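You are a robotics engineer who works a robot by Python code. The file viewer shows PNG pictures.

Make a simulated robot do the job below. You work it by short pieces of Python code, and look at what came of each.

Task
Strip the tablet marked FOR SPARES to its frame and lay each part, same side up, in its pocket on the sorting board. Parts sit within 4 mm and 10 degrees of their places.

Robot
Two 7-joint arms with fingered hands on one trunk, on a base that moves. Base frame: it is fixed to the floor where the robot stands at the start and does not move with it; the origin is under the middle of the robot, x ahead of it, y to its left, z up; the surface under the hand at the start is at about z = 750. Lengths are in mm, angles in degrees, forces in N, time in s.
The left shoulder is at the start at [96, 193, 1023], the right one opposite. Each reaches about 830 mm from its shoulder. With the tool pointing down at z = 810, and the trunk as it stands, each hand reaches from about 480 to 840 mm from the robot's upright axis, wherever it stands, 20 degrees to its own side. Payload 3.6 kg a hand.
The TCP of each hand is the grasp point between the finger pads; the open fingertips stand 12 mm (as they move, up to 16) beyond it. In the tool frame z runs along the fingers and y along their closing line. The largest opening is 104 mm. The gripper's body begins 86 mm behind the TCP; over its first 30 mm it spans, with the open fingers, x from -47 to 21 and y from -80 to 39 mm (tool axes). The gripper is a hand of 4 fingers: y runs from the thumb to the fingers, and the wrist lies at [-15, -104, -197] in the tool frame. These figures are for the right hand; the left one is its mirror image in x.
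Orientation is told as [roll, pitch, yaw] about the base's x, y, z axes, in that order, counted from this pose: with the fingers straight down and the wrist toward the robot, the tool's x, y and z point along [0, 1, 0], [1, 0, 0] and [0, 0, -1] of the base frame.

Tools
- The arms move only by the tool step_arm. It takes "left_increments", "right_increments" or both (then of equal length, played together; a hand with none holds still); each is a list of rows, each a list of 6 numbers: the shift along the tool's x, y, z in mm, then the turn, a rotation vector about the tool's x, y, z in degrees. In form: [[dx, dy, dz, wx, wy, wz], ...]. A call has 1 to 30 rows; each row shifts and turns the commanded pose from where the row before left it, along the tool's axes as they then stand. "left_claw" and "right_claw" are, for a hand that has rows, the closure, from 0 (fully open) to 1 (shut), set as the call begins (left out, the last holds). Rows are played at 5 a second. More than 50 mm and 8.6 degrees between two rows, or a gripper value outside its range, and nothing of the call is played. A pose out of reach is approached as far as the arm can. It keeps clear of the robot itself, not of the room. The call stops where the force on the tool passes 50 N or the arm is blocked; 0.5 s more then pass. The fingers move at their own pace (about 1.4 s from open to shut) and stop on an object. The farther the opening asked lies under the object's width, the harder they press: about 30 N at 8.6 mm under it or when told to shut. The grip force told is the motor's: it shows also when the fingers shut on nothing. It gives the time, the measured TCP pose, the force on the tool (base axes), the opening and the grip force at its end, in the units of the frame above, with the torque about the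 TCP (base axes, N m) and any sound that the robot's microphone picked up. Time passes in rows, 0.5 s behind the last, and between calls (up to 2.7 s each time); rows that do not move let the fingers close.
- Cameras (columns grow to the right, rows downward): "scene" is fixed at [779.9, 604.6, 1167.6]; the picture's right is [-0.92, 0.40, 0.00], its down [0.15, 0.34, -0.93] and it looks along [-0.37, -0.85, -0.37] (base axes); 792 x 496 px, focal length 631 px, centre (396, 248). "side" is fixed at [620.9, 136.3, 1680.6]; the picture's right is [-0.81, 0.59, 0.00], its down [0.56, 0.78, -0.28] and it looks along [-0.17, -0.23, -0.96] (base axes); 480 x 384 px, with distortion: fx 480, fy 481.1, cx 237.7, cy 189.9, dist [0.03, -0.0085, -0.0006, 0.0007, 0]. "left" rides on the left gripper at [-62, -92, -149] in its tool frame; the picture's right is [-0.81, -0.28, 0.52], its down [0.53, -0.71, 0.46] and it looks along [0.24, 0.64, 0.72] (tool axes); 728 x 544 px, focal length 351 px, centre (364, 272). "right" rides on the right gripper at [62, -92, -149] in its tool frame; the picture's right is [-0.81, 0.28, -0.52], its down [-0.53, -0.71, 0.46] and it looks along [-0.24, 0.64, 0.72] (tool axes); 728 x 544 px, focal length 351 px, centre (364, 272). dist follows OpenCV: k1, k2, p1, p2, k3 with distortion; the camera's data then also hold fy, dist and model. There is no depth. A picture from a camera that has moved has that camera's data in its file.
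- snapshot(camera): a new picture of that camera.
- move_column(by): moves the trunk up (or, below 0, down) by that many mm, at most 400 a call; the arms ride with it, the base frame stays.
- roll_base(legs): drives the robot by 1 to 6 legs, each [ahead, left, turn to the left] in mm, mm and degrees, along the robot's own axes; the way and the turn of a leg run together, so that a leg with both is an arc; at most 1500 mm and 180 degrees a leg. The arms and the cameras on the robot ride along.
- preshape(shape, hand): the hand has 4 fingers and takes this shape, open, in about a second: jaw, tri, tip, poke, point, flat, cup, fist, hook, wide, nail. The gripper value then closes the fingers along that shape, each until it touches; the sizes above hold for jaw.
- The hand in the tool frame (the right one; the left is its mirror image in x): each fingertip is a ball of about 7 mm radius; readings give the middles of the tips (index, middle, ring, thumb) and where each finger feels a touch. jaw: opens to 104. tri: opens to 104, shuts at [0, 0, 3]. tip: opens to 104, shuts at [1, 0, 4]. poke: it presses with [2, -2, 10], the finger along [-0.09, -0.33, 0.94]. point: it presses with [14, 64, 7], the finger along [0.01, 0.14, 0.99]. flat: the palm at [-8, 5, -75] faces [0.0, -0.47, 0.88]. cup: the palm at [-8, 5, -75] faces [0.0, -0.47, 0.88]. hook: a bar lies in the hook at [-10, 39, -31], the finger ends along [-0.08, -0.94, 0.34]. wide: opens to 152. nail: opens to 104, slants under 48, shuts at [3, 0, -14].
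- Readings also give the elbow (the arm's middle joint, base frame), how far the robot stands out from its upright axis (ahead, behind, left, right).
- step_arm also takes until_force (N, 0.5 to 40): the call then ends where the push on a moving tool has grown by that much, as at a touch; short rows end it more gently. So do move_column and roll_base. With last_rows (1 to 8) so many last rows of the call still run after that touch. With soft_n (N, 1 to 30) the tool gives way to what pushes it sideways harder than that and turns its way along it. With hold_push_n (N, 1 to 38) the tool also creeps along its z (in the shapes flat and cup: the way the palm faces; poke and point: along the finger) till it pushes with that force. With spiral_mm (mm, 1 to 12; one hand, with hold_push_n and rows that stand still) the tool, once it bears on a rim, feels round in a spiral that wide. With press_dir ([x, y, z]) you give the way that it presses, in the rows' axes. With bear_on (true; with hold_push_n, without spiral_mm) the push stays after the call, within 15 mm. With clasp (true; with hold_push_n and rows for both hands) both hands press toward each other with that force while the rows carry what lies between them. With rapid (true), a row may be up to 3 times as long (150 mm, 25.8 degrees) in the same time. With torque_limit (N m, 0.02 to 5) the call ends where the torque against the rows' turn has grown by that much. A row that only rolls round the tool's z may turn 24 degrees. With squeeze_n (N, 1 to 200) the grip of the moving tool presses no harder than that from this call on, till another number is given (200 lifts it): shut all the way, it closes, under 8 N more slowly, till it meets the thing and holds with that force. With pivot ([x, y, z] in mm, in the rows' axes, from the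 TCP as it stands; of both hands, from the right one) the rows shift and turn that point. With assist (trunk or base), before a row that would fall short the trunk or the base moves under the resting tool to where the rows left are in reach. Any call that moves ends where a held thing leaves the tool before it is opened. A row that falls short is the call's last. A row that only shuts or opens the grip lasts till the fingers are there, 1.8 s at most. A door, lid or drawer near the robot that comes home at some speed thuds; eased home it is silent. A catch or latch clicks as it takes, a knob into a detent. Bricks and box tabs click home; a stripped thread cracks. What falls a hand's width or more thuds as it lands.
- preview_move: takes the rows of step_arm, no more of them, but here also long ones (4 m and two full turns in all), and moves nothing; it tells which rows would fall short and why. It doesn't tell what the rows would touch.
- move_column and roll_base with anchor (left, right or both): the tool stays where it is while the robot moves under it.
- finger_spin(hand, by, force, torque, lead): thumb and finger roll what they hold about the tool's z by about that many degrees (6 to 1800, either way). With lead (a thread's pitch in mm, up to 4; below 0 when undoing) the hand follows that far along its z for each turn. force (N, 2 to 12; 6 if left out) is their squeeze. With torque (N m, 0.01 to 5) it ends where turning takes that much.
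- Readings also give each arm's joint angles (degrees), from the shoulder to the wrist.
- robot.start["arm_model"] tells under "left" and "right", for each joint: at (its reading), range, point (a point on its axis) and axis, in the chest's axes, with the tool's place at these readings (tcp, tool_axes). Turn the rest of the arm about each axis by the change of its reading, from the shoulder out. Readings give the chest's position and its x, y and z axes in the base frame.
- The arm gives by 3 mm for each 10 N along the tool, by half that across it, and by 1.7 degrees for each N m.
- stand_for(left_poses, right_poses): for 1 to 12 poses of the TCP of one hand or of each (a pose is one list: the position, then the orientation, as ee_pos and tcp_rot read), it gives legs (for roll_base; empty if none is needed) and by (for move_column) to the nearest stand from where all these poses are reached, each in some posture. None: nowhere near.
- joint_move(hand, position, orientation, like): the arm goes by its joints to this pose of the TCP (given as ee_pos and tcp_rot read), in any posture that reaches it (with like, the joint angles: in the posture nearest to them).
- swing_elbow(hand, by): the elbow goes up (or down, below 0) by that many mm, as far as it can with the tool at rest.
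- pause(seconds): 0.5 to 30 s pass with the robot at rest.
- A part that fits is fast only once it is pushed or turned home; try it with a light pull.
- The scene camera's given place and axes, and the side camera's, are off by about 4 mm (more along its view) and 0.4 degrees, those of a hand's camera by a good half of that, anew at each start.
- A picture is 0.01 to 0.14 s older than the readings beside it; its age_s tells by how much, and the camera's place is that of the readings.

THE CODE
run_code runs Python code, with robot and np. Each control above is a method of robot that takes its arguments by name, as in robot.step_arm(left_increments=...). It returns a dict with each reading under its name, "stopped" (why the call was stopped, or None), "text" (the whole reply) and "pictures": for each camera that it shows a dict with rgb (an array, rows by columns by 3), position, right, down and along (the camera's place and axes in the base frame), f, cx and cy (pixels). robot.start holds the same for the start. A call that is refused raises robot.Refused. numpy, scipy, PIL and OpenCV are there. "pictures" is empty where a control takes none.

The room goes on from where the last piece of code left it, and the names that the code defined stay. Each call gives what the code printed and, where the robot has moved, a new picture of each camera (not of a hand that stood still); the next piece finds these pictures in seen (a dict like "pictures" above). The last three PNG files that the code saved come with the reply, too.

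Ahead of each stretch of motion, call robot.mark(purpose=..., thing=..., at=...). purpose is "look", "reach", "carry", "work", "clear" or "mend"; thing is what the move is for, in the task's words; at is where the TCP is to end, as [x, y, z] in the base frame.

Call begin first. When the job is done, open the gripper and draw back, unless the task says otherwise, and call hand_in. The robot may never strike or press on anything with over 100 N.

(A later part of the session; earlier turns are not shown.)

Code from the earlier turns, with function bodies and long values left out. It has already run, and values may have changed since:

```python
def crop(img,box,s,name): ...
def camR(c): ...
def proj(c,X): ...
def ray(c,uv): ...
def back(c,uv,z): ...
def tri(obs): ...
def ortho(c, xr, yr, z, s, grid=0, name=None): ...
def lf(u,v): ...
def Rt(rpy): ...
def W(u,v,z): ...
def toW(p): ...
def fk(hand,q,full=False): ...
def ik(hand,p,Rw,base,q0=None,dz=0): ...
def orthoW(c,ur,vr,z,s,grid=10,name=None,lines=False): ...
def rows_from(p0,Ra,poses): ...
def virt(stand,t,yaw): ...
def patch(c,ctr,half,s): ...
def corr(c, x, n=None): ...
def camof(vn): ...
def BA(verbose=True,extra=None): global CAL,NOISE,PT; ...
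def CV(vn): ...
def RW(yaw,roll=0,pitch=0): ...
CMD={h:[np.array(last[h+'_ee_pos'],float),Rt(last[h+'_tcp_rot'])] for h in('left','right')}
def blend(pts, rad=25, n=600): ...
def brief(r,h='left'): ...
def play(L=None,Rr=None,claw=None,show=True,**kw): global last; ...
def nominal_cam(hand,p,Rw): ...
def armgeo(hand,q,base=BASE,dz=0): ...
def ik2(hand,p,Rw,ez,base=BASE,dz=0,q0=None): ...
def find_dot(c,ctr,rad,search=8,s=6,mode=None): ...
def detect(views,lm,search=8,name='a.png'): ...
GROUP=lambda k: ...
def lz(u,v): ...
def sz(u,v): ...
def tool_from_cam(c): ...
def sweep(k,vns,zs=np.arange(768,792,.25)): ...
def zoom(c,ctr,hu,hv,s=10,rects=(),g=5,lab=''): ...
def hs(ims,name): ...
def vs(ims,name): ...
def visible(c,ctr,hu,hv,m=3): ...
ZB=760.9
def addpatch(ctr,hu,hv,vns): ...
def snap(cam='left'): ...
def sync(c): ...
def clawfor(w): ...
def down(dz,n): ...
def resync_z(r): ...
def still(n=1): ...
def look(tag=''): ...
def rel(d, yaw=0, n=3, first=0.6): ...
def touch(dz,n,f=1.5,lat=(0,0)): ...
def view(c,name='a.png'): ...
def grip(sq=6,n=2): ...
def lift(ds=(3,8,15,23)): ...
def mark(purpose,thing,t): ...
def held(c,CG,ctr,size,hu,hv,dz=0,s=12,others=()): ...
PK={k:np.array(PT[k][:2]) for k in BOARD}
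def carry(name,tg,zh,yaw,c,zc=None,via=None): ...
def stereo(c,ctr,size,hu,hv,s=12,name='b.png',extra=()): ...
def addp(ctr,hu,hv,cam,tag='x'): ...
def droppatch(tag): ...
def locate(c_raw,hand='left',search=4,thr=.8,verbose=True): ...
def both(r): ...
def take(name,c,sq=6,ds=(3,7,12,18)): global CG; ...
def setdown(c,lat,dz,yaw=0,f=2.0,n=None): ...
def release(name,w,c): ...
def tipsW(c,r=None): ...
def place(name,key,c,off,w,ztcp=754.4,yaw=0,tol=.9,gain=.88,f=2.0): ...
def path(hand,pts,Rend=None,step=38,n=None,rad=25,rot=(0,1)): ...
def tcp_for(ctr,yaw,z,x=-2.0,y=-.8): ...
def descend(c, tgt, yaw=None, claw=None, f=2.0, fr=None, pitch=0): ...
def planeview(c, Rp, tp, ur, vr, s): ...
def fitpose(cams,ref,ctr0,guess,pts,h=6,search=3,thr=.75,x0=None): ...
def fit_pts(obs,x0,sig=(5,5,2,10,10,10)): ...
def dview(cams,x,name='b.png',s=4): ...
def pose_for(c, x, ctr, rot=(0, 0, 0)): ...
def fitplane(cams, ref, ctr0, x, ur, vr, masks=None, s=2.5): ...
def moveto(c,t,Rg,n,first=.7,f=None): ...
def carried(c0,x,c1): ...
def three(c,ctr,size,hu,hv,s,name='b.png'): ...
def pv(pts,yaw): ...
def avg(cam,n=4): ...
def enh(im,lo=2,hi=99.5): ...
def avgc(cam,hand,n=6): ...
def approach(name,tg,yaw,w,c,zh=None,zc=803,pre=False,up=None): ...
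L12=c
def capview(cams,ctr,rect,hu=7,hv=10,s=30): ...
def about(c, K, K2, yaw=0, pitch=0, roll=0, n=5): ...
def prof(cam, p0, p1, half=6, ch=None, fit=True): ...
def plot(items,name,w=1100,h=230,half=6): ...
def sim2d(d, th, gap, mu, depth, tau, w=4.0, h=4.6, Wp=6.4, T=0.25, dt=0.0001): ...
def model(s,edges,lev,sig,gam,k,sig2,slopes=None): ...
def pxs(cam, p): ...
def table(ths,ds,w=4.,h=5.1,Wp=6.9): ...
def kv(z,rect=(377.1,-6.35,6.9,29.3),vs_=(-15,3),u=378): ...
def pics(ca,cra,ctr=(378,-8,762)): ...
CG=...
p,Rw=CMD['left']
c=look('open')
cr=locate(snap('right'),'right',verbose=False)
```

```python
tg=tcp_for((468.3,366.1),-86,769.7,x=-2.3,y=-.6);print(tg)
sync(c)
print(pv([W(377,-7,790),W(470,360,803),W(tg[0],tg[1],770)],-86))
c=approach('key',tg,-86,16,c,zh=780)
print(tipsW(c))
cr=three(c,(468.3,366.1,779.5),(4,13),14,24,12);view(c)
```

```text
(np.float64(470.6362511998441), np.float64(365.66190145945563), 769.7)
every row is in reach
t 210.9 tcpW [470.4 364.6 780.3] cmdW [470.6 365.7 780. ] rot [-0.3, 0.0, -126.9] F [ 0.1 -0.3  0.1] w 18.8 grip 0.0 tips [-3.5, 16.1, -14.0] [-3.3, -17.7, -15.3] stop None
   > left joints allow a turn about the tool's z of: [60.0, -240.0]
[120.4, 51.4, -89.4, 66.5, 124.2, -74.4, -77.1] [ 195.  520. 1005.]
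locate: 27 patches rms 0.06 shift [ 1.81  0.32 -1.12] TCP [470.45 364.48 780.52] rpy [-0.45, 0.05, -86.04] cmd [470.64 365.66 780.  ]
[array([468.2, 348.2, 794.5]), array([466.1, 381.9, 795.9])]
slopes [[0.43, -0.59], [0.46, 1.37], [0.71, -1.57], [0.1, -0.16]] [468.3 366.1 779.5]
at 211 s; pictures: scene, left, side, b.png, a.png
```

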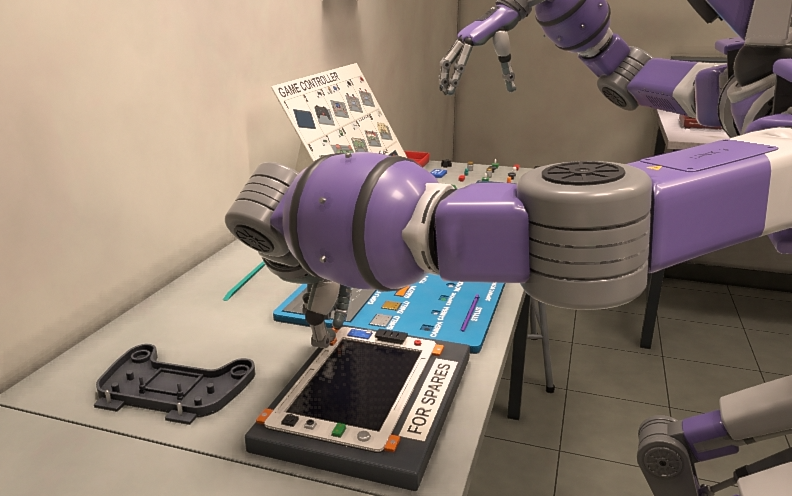

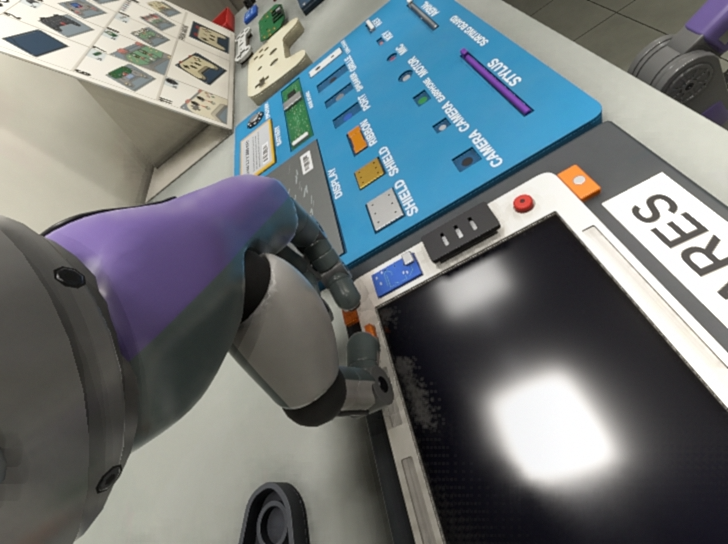

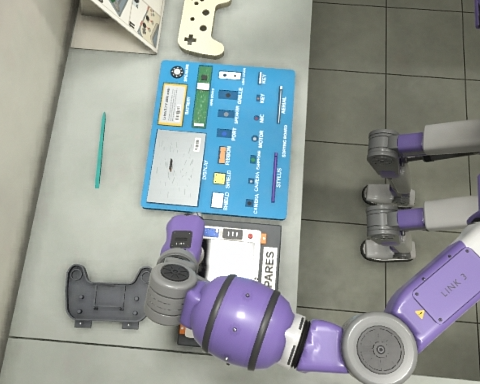

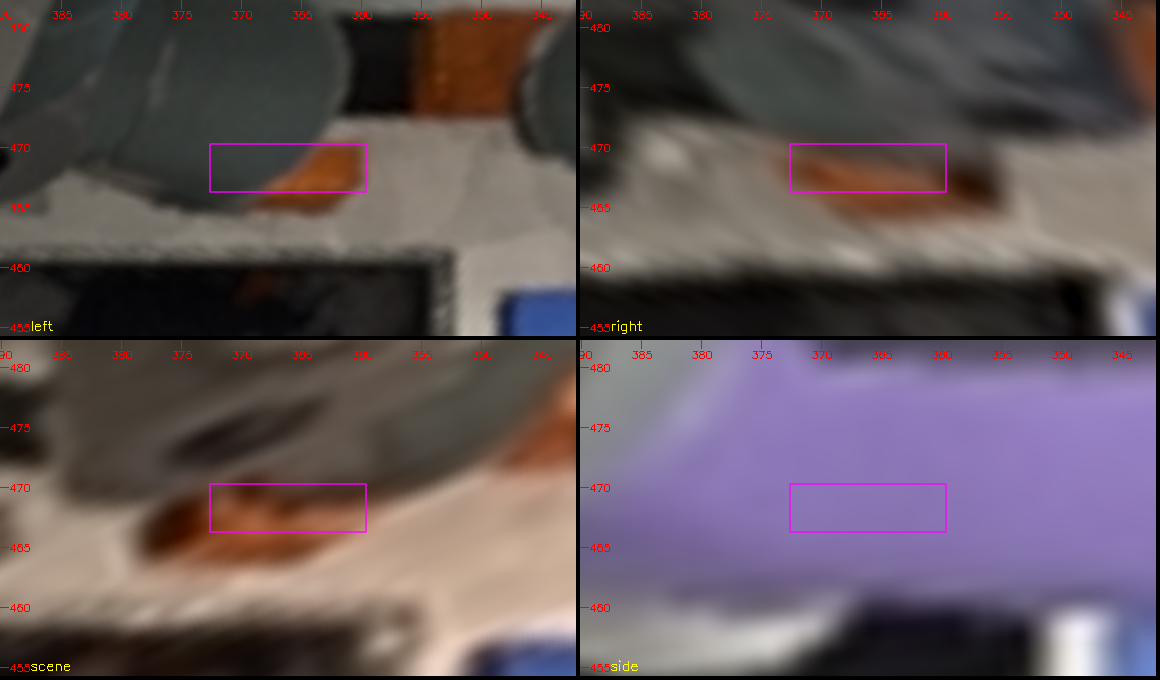

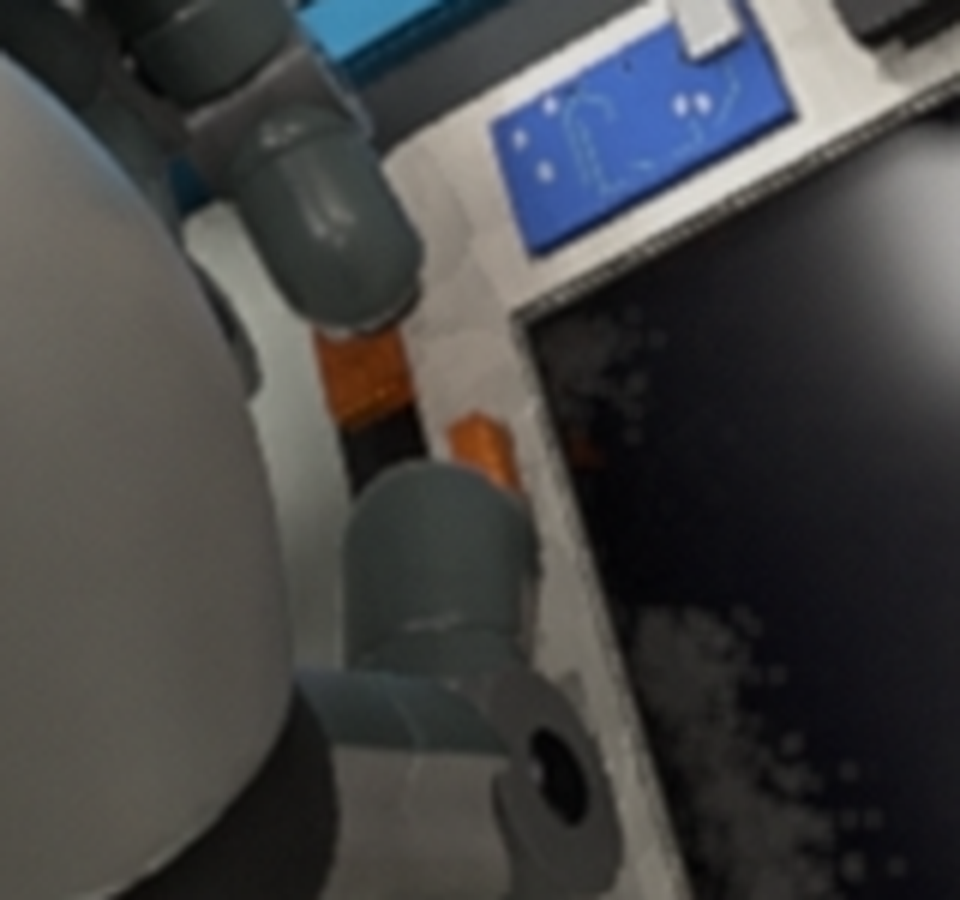

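```python
L13=c
r=descend(c,(471.1,365.9,769.7),-86)
c=look('down');print(tipsW(c))
hs([zoom(c,(468.3,366.1,779.5),14,24,14,[(468.4,366.3,4,13)])],'b.png');view(c)
```

```text
t 212.6 tcpW [470.8 366.4 771.8] cmdW [471.2 366.7 769.5] rot [0.1, 0.3, -127.0] F [-0.1 -0.1  0.4] w 18.8 grip 0.2 tips [-3.5, 16.1, -14.0] [-3.3, -17.7, -15.3] stop None
   > left joints allow a turn about the tool's z of: [60.0, -240.0]
locate: 25 patches rms 0.06 shift [ 1.28  1.12 -0.44] TCP [471.71 366.4  770.65] rpy [0.05, 0.23, -86.0] cmd [471.23 366.73 769.49]
[array([469.3, 350. , 784.6]), array([467.2, 383.8, 786. ])]
at 213 s; pictures: scene, left, side, b.png, a.png
```

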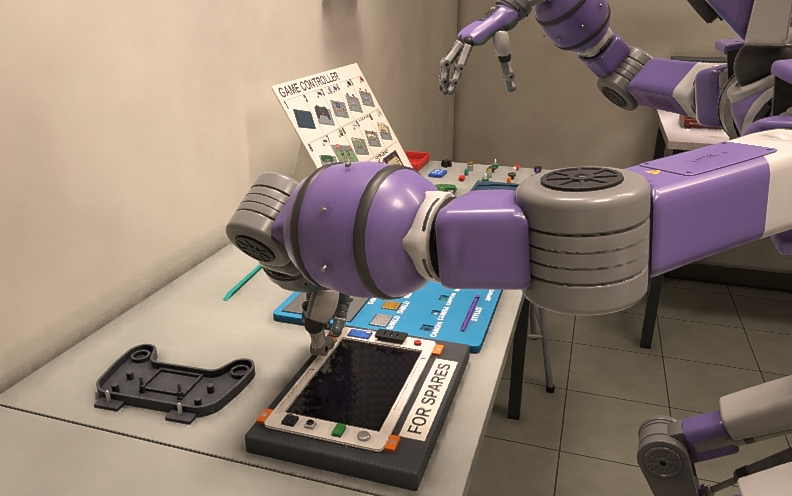

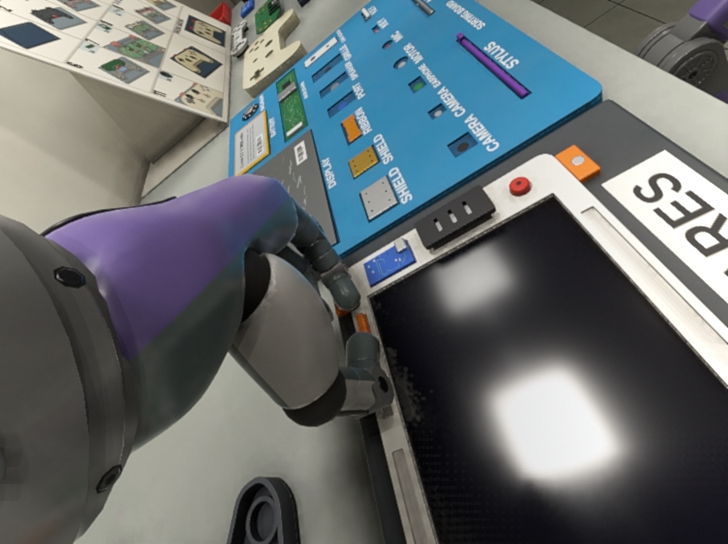

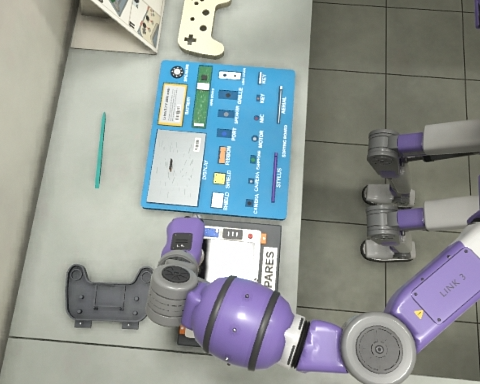

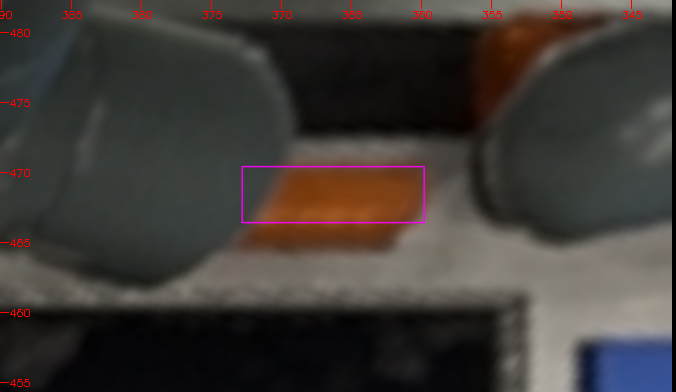

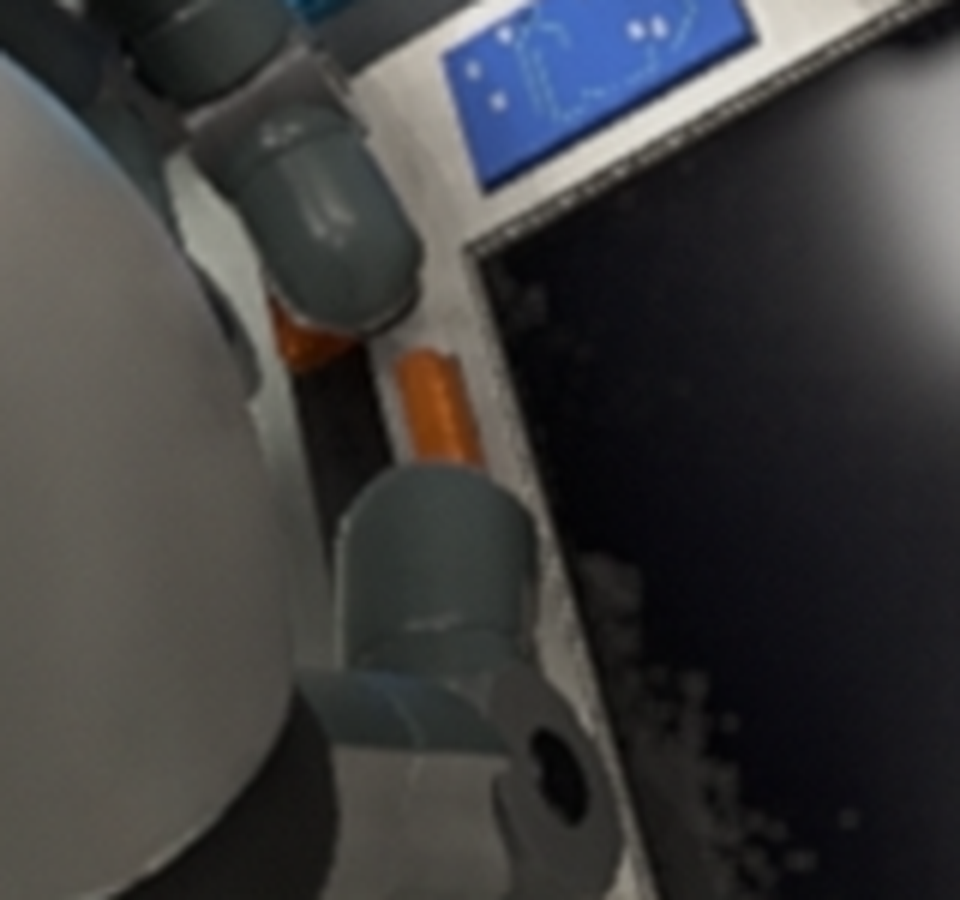

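```python
r=touch(1.0,2,f=2.5,lat=(-.9,-.4))
c=look('touch')
c=take('key',c,sq=6,ds=(3,8,14,20))
o=np.array([468.4,366.3,779.5])+c['tcp']-CG['tcp'];print(o)
hs([zoom(CG,(468.3,366.1,779.5),12,18,16,[(468.4,366.3,4,13)]),zoom(c,o,12,18,16,[(o[0],o[1],4,13)])],'b.png');view(c)
```

```text
t 213.2 tcpW [471.3 366.1 770.2] cmdW [470.3 366.3 768.5] rot [0.1, 0.3, -127.0] F [0.5 0.  1.1] w 18.8 grip 0.0 tips [-3.5, 16.1, -14.0] [-3.3, -17.7, -15.3] stop None
   > left_touch: [[-6.9, 12.3, -6.7], -, -, -]
   > left joints allow a turn about the tool's z of: [60.0, -240.0]
locate: 25 patches rms 0.08 shift [ 1.5   0.69 -0.81] TCP [470.85 365.92 769.9 ] rpy [0.12, 0.26, -86.04] cmd [470.33 366.33 768.49]
t 214.7 tcpW [471.1 365.9 770.2] cmdW [470.3 366.3 768.5] rot [0.1, 0.3, -127.0] F [0.3 0.8 1.5] w 8.5 grip 5.4 tips [-4.0, 10.3, -13.3] [-2.9, -13.0, -14.3] stop None
   > left_mean force: [-0.08, -0.42, 1.6]
   > left_touch: [[-1.2, 5.5, -9.6], -, -, [-2.6, -7.7, -9.1]]
   > left joints allow a turn about the tool's z of: [60.0, -240.0]
locate: 25 patches rms 0.08 shift [ 1.52  0.71 -0.85] TCP [470.63 365.72 769.98] rpy [0.09, 0.29, -86.02] cmd [470.33 366.33 768.49]
t 216.0 tcpW [468.5 367.9 790.2] cmdW [470.3 366.3 788.5] rot [0.1, 0.3, -127.0] F [ 0.3 -0.8  0. ] w 7.6 grip 6.3 tips [-4.6, 9.6, -12.5] [-2.9, -13.0, -14.3] stop None
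   > left_touch: [[-2.1, 4.8, -8.3], -, -, [-1.2, -7.7, -7.6]]
   > left joints allow a turn about the tool's z of: [60.0, -240.0]
locate: 29 patches rms 0.08 shift [ 0.46  0.21 -0.5 ] TCP [469.87 367.21 789.63] rpy [0.11, 0.3, -86.05] cmd [470.33 366.33 788.49]
[467.63640714 367.79020692 799.15338835]
at 216 s; pictures: scene, left, side, b.png, a.png
```

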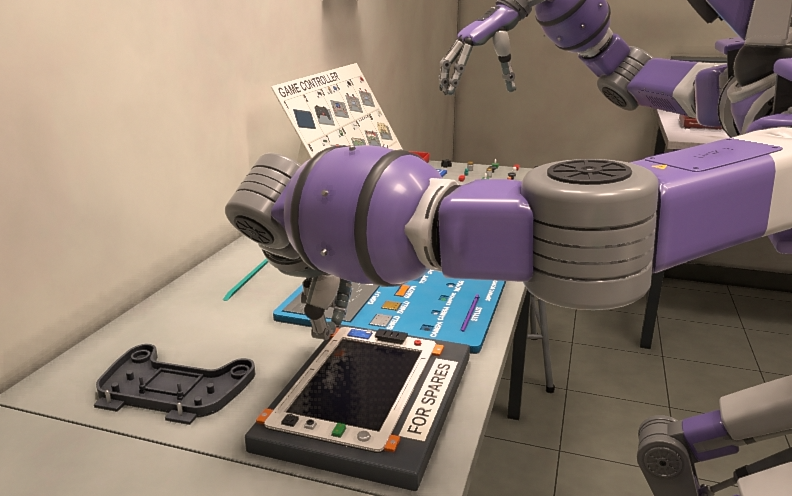

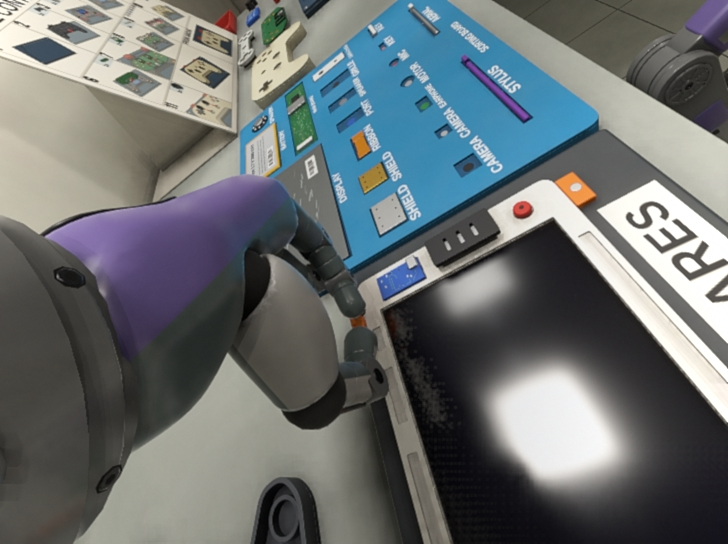

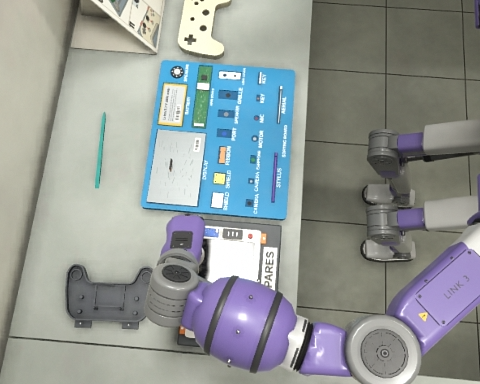

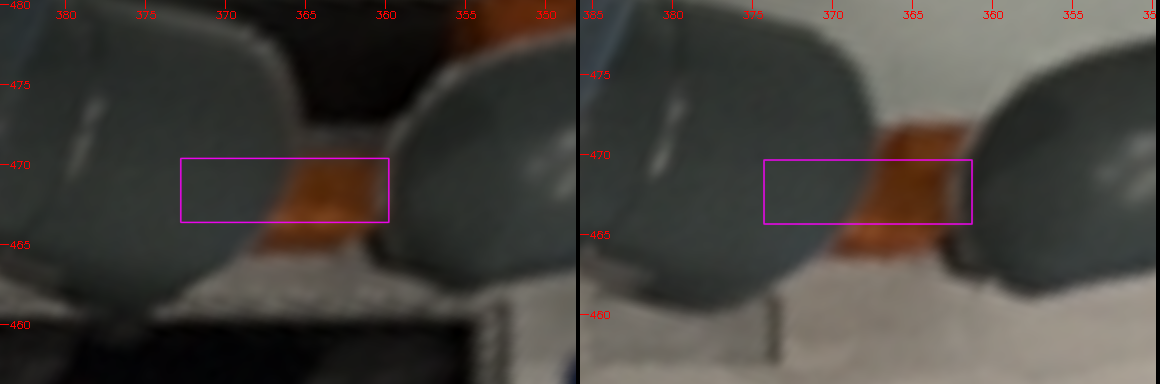

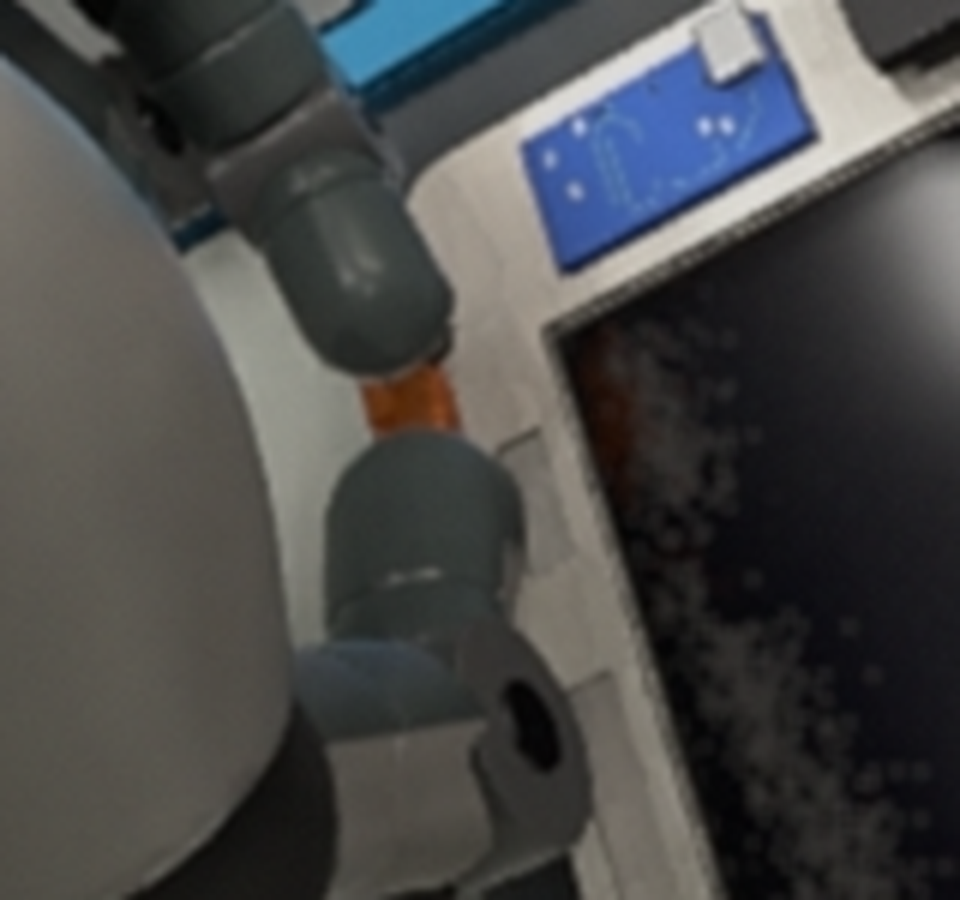

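```python
cr=three(c,o,(4,13),12,18,16)
off=o-c['tcp'];tg=PK['key2']-off[:2];print(off,tg)
print(pv([W(465,360,798),W(380,50,788),W(*tg,770),W(*tg,754)],-86))
```

```text
slopes [[0.47, -0.64], [0.49, 1.45], [0.74, -1.64], [0.1, -0.16]] [467.64 367.79 799.15]
[-2.23297114  0.57642477  9.51990027] [379.27504815  39.16708672]
every row is in reach
at 216 s; pictures: scene, side, b.png
```

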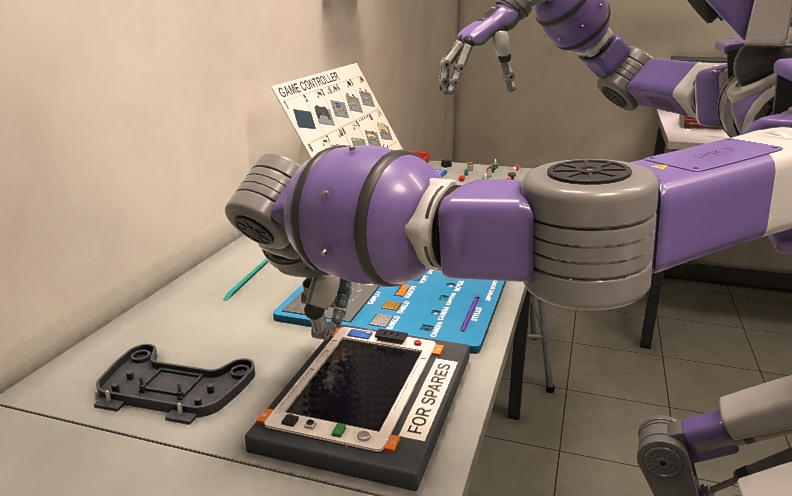

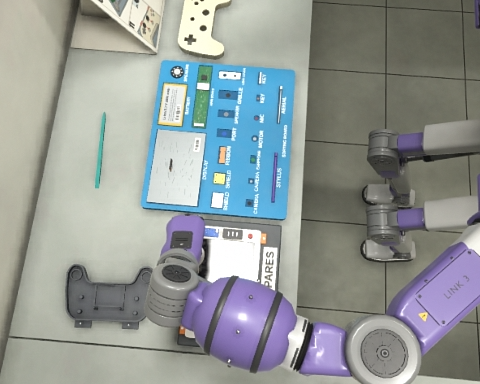

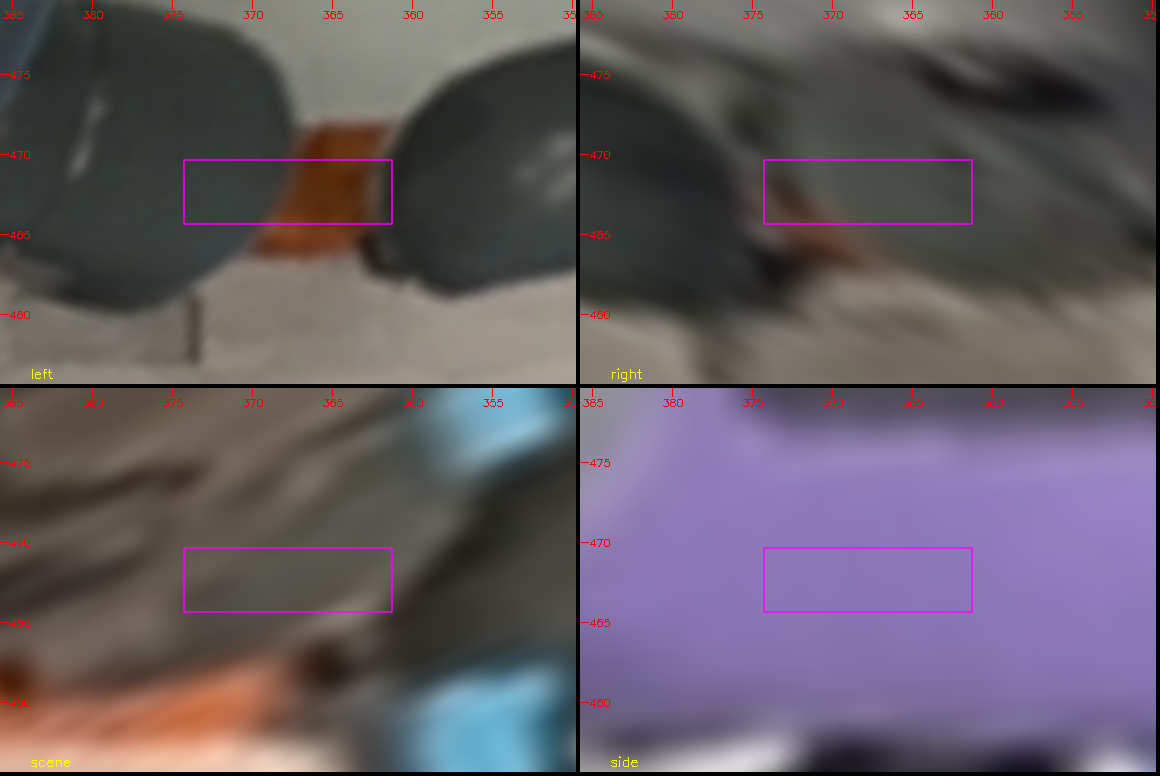

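```python
def carry(name,tg,zh,yaw,c,zc=None,via=None,**kw):
    sync(c);p=c['tcp'];mark('carry',name,(tg[0],tg[1],zh-5))
    zc=zc or max(p[2]+6,796)
    d=np.array(tg[:2])-p[:2];d/=np.linalg.norm(d)
    pts=via or [W(p[0]+8*d[0],p[1]+8*d[1],zc),W(tg[0]-10*d[0],tg[1]-10*d[1],min(zc,zh+28)),W(*tg[:2],zh+10)]
    r=play(path('left',pts+[W(*tg[:2],zh)],RW(yaw),rad=30,step=34,rot=(.05,.9)),**kw)
    return look('hover '+name)
c=carry('key',tg,760,-86,c,squeeze_n=4.5)
o=c['tcp']+off
cr=three(c,o,(4,13),12,18,16);view(c)
```

```text
t 219.3 tcpW [378.3  37.3 760.3] cmdW [379.3  39.2 760. ] rot [0.3, -0.1, -127.0] F [-0.2 -0.3  0.4] w 7.0 grip 4.6 tips [-2.7, 9.1, -14.2] [-3.1, -13.5, -14.1] stop None
   > left_touch: [[-1.4, 3.2, -8.2], -, -, [-0.2, -9.0, -6.7]]
   > left joints allow a turn about the tool's z of: [150.0, -180.0]
locate: 13 patches rms 0.14 shift [ 1.14  0.72 -0.08] TCP [379.57  38.29 760.37] rpy [0.16, -0.12, -86.07] cmd [379.28  39.17 760.  ]
slopes [[0.48, -0.65], [0.22, 0.5], [0.46, -2.35], [-0.0, -0.52]] [377.34  38.86 769.89]
at 219 s; pictures: scene, left, side, b.png, a.png
```

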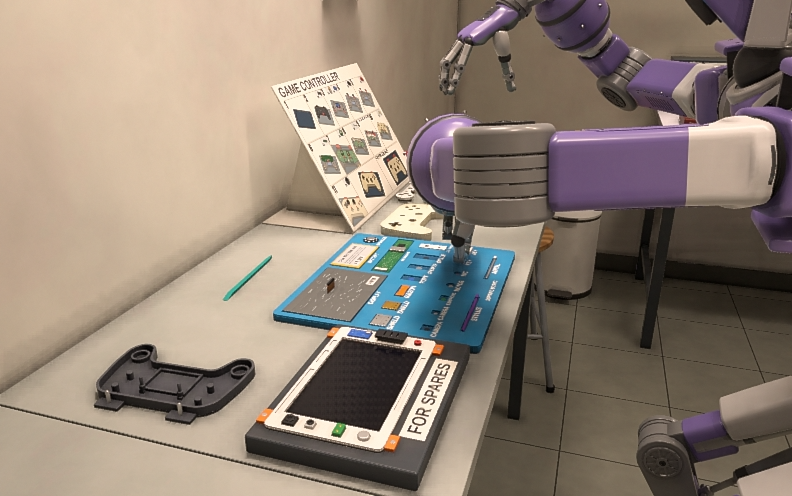

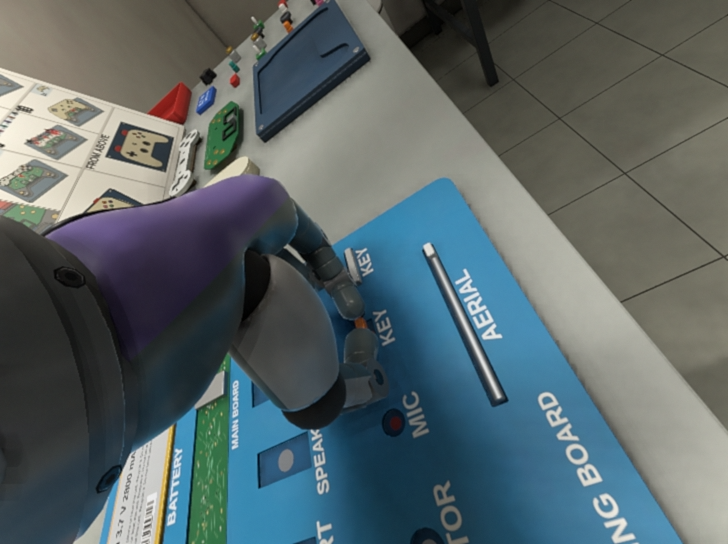

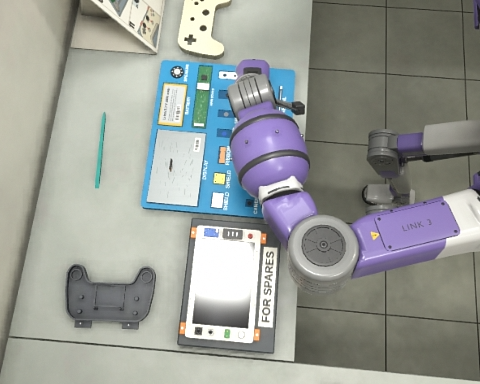

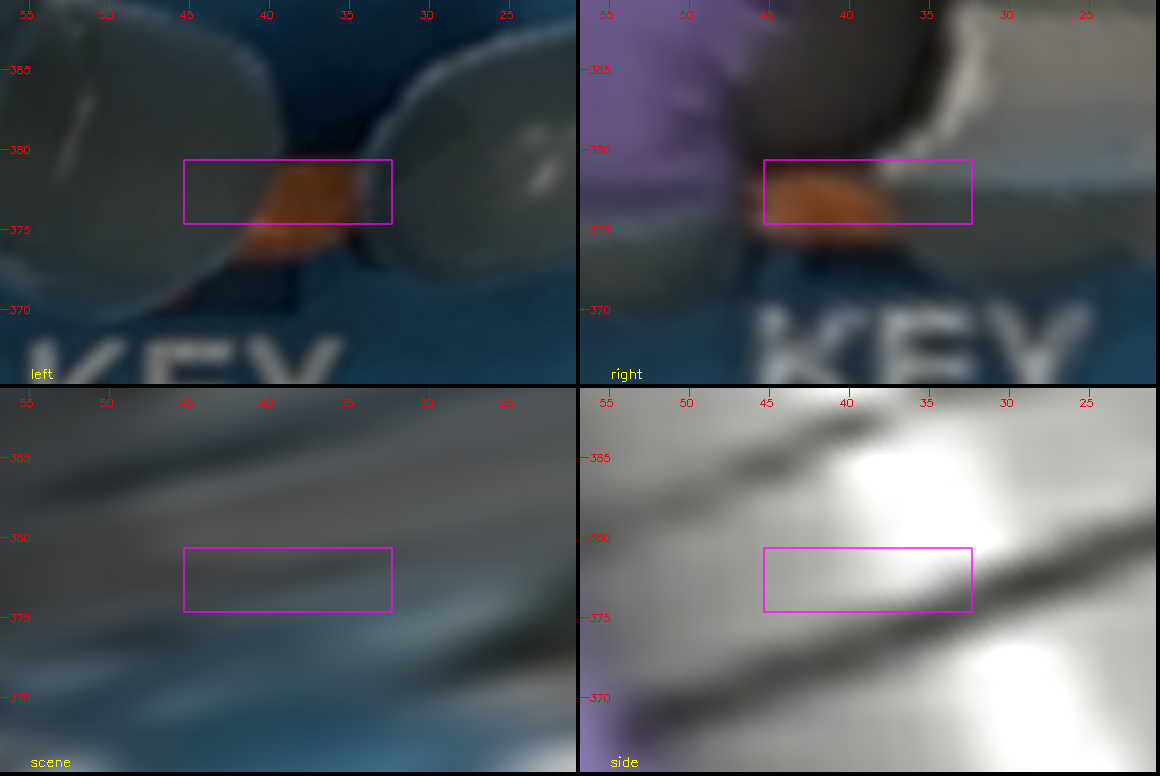

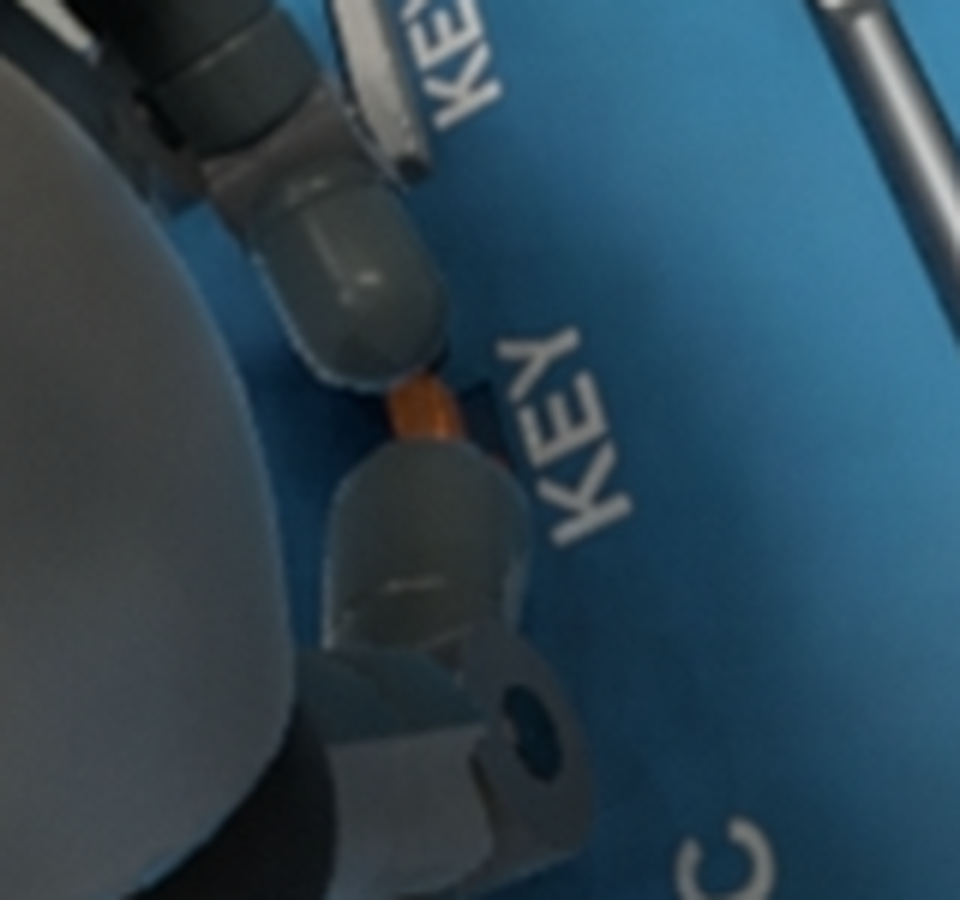

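```python
off=np.array([-2.1,2.1,8.8])
mark('carry','key',(379.1,37.6,755))
c=place('key','key2',c,off,12.5,ztcp=755.2)
cr=stereo(c,(377.1,39.7,763.6),(4,13),12,18,16,extra=[]);view(c)
```

```text
t 221.3 tcpW [379.9  37.5 756. ] cmdW [378.9  38.6 754.4] rot [0.3, -0.1, -127.0] F [-0.1  1.   2.7] w 7.0 grip 4.6 tips [-3.0, 9.1, -12.8] [-3.3, -14.5, -14.7] stop None
   > left_touch: [[-0.3, 4.2, -7.3], -, -, [-1.2, -9.5, -8.3]]
   > left joints allow a turn about the tool's z of: [150.0, -180.0]
locate: 13 patches rms 0.14 shift [-0.25  0.75 -1.49] TCP [379.93  37.48 755.62] rpy [0.18, -0.14, -86.03] cmd [378.9   38.6  754.43]
err [ 0.79 -0.17]
t 222.4 tcpW [379.3  37.3 754.9] cmdW [378.9  38.6 754.4] rot [0.3, -0.1, -127.0] F [0.6 0.4 1.4] w 13.0 grip 0.1 tips [-3.1, 14.4, -12.7] [-2.1, -14.7, -15.3] stop None
   > left_mean force: [0.17, -0.11, 0.62]
   > left joints allow a turn about the tool's z of: [150.0, -180.0]
locate: 13 patches rms 0.16 shift [ 1.19  0.76 -1.05] TCP [379.84  37.46 754.6 ] rpy [0.17, -0.11, -86.03] cmd [378.9   38.6  754.43]
slopes L [ 0.47 -0.64] R [0.22 0.5 ] ctr [377.1  39.7 763.6]
at 222 s; pictures: scene, left, side, b.png, a.png
```

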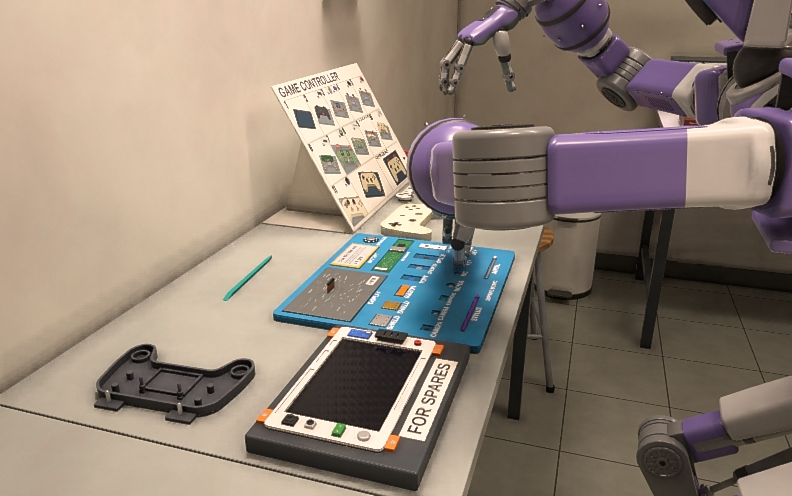

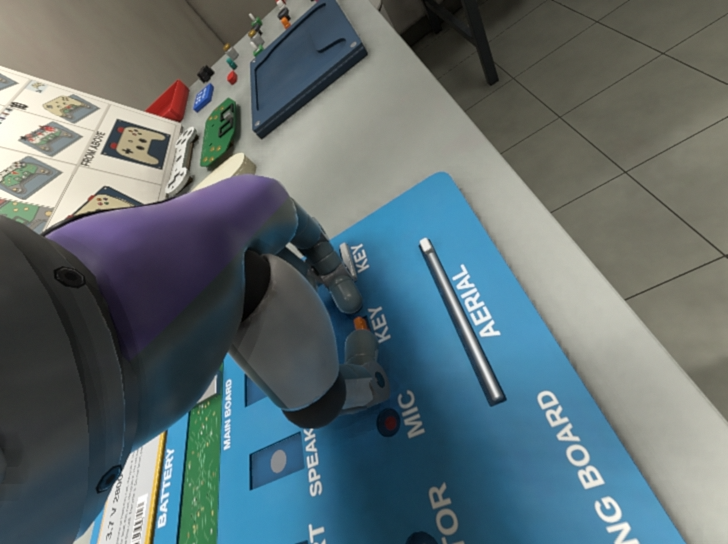

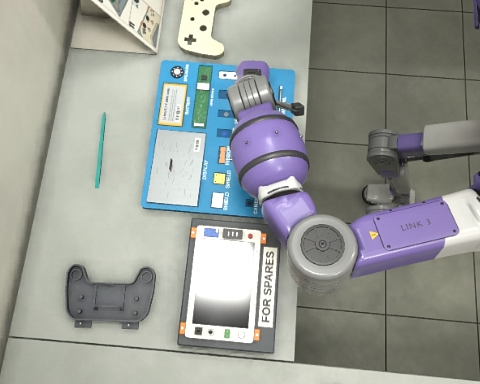

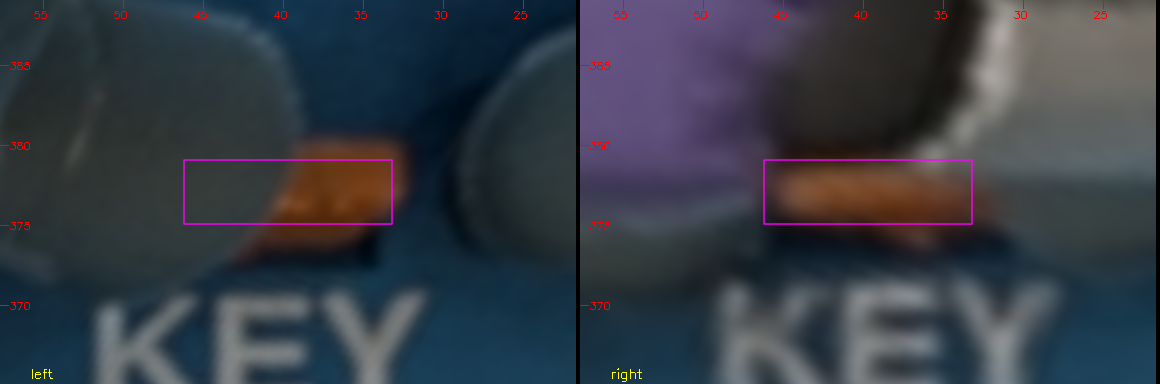

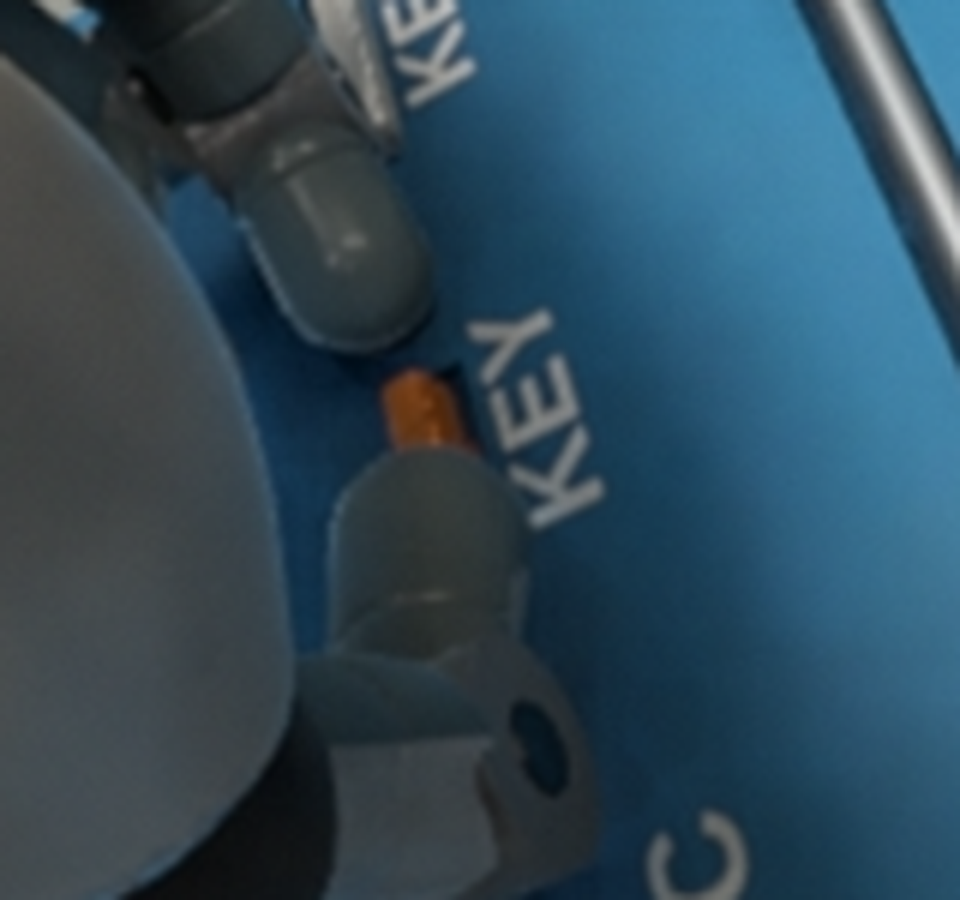

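```python
rs=[(403.8,338.6,38,19),(403.8,338.6,32,14),(370.4,338.6,9),(444.5,338.6,28,16)]
for n,x in (('L12',L12),('L13',L13)): print(n,toW(x['position']).round())
hs([zoom(x,(410,338.6,z),52,16,10,rs,lab=f'{n} {z}') for n,x,z in (('L12',L12,783.8),('L13',L13,783.8),('L12',L12,777.6),('L13',L13,777.6))],'b.png')
cr=locate(snap('right'),'right',verbose=False)
vs([zoom(cr,(441,82,ZB),24,62,9,[(440.9,37.7,41,22),(440.9,81.6,35,17),(440.9,125.6,31,19)],lab='right'),zoom(L13,(441,82,ZB),24,62,9,[(440.9,37.7,41,22),(440.9,81.6,35,17),(440.9,125.6,31,19)],lab='L13')],'a.png')
```

```text
L12 [380. 325. 931.]
L13 [403. 456. 931.]
at 222 s; pictures: b.png, a.png
```

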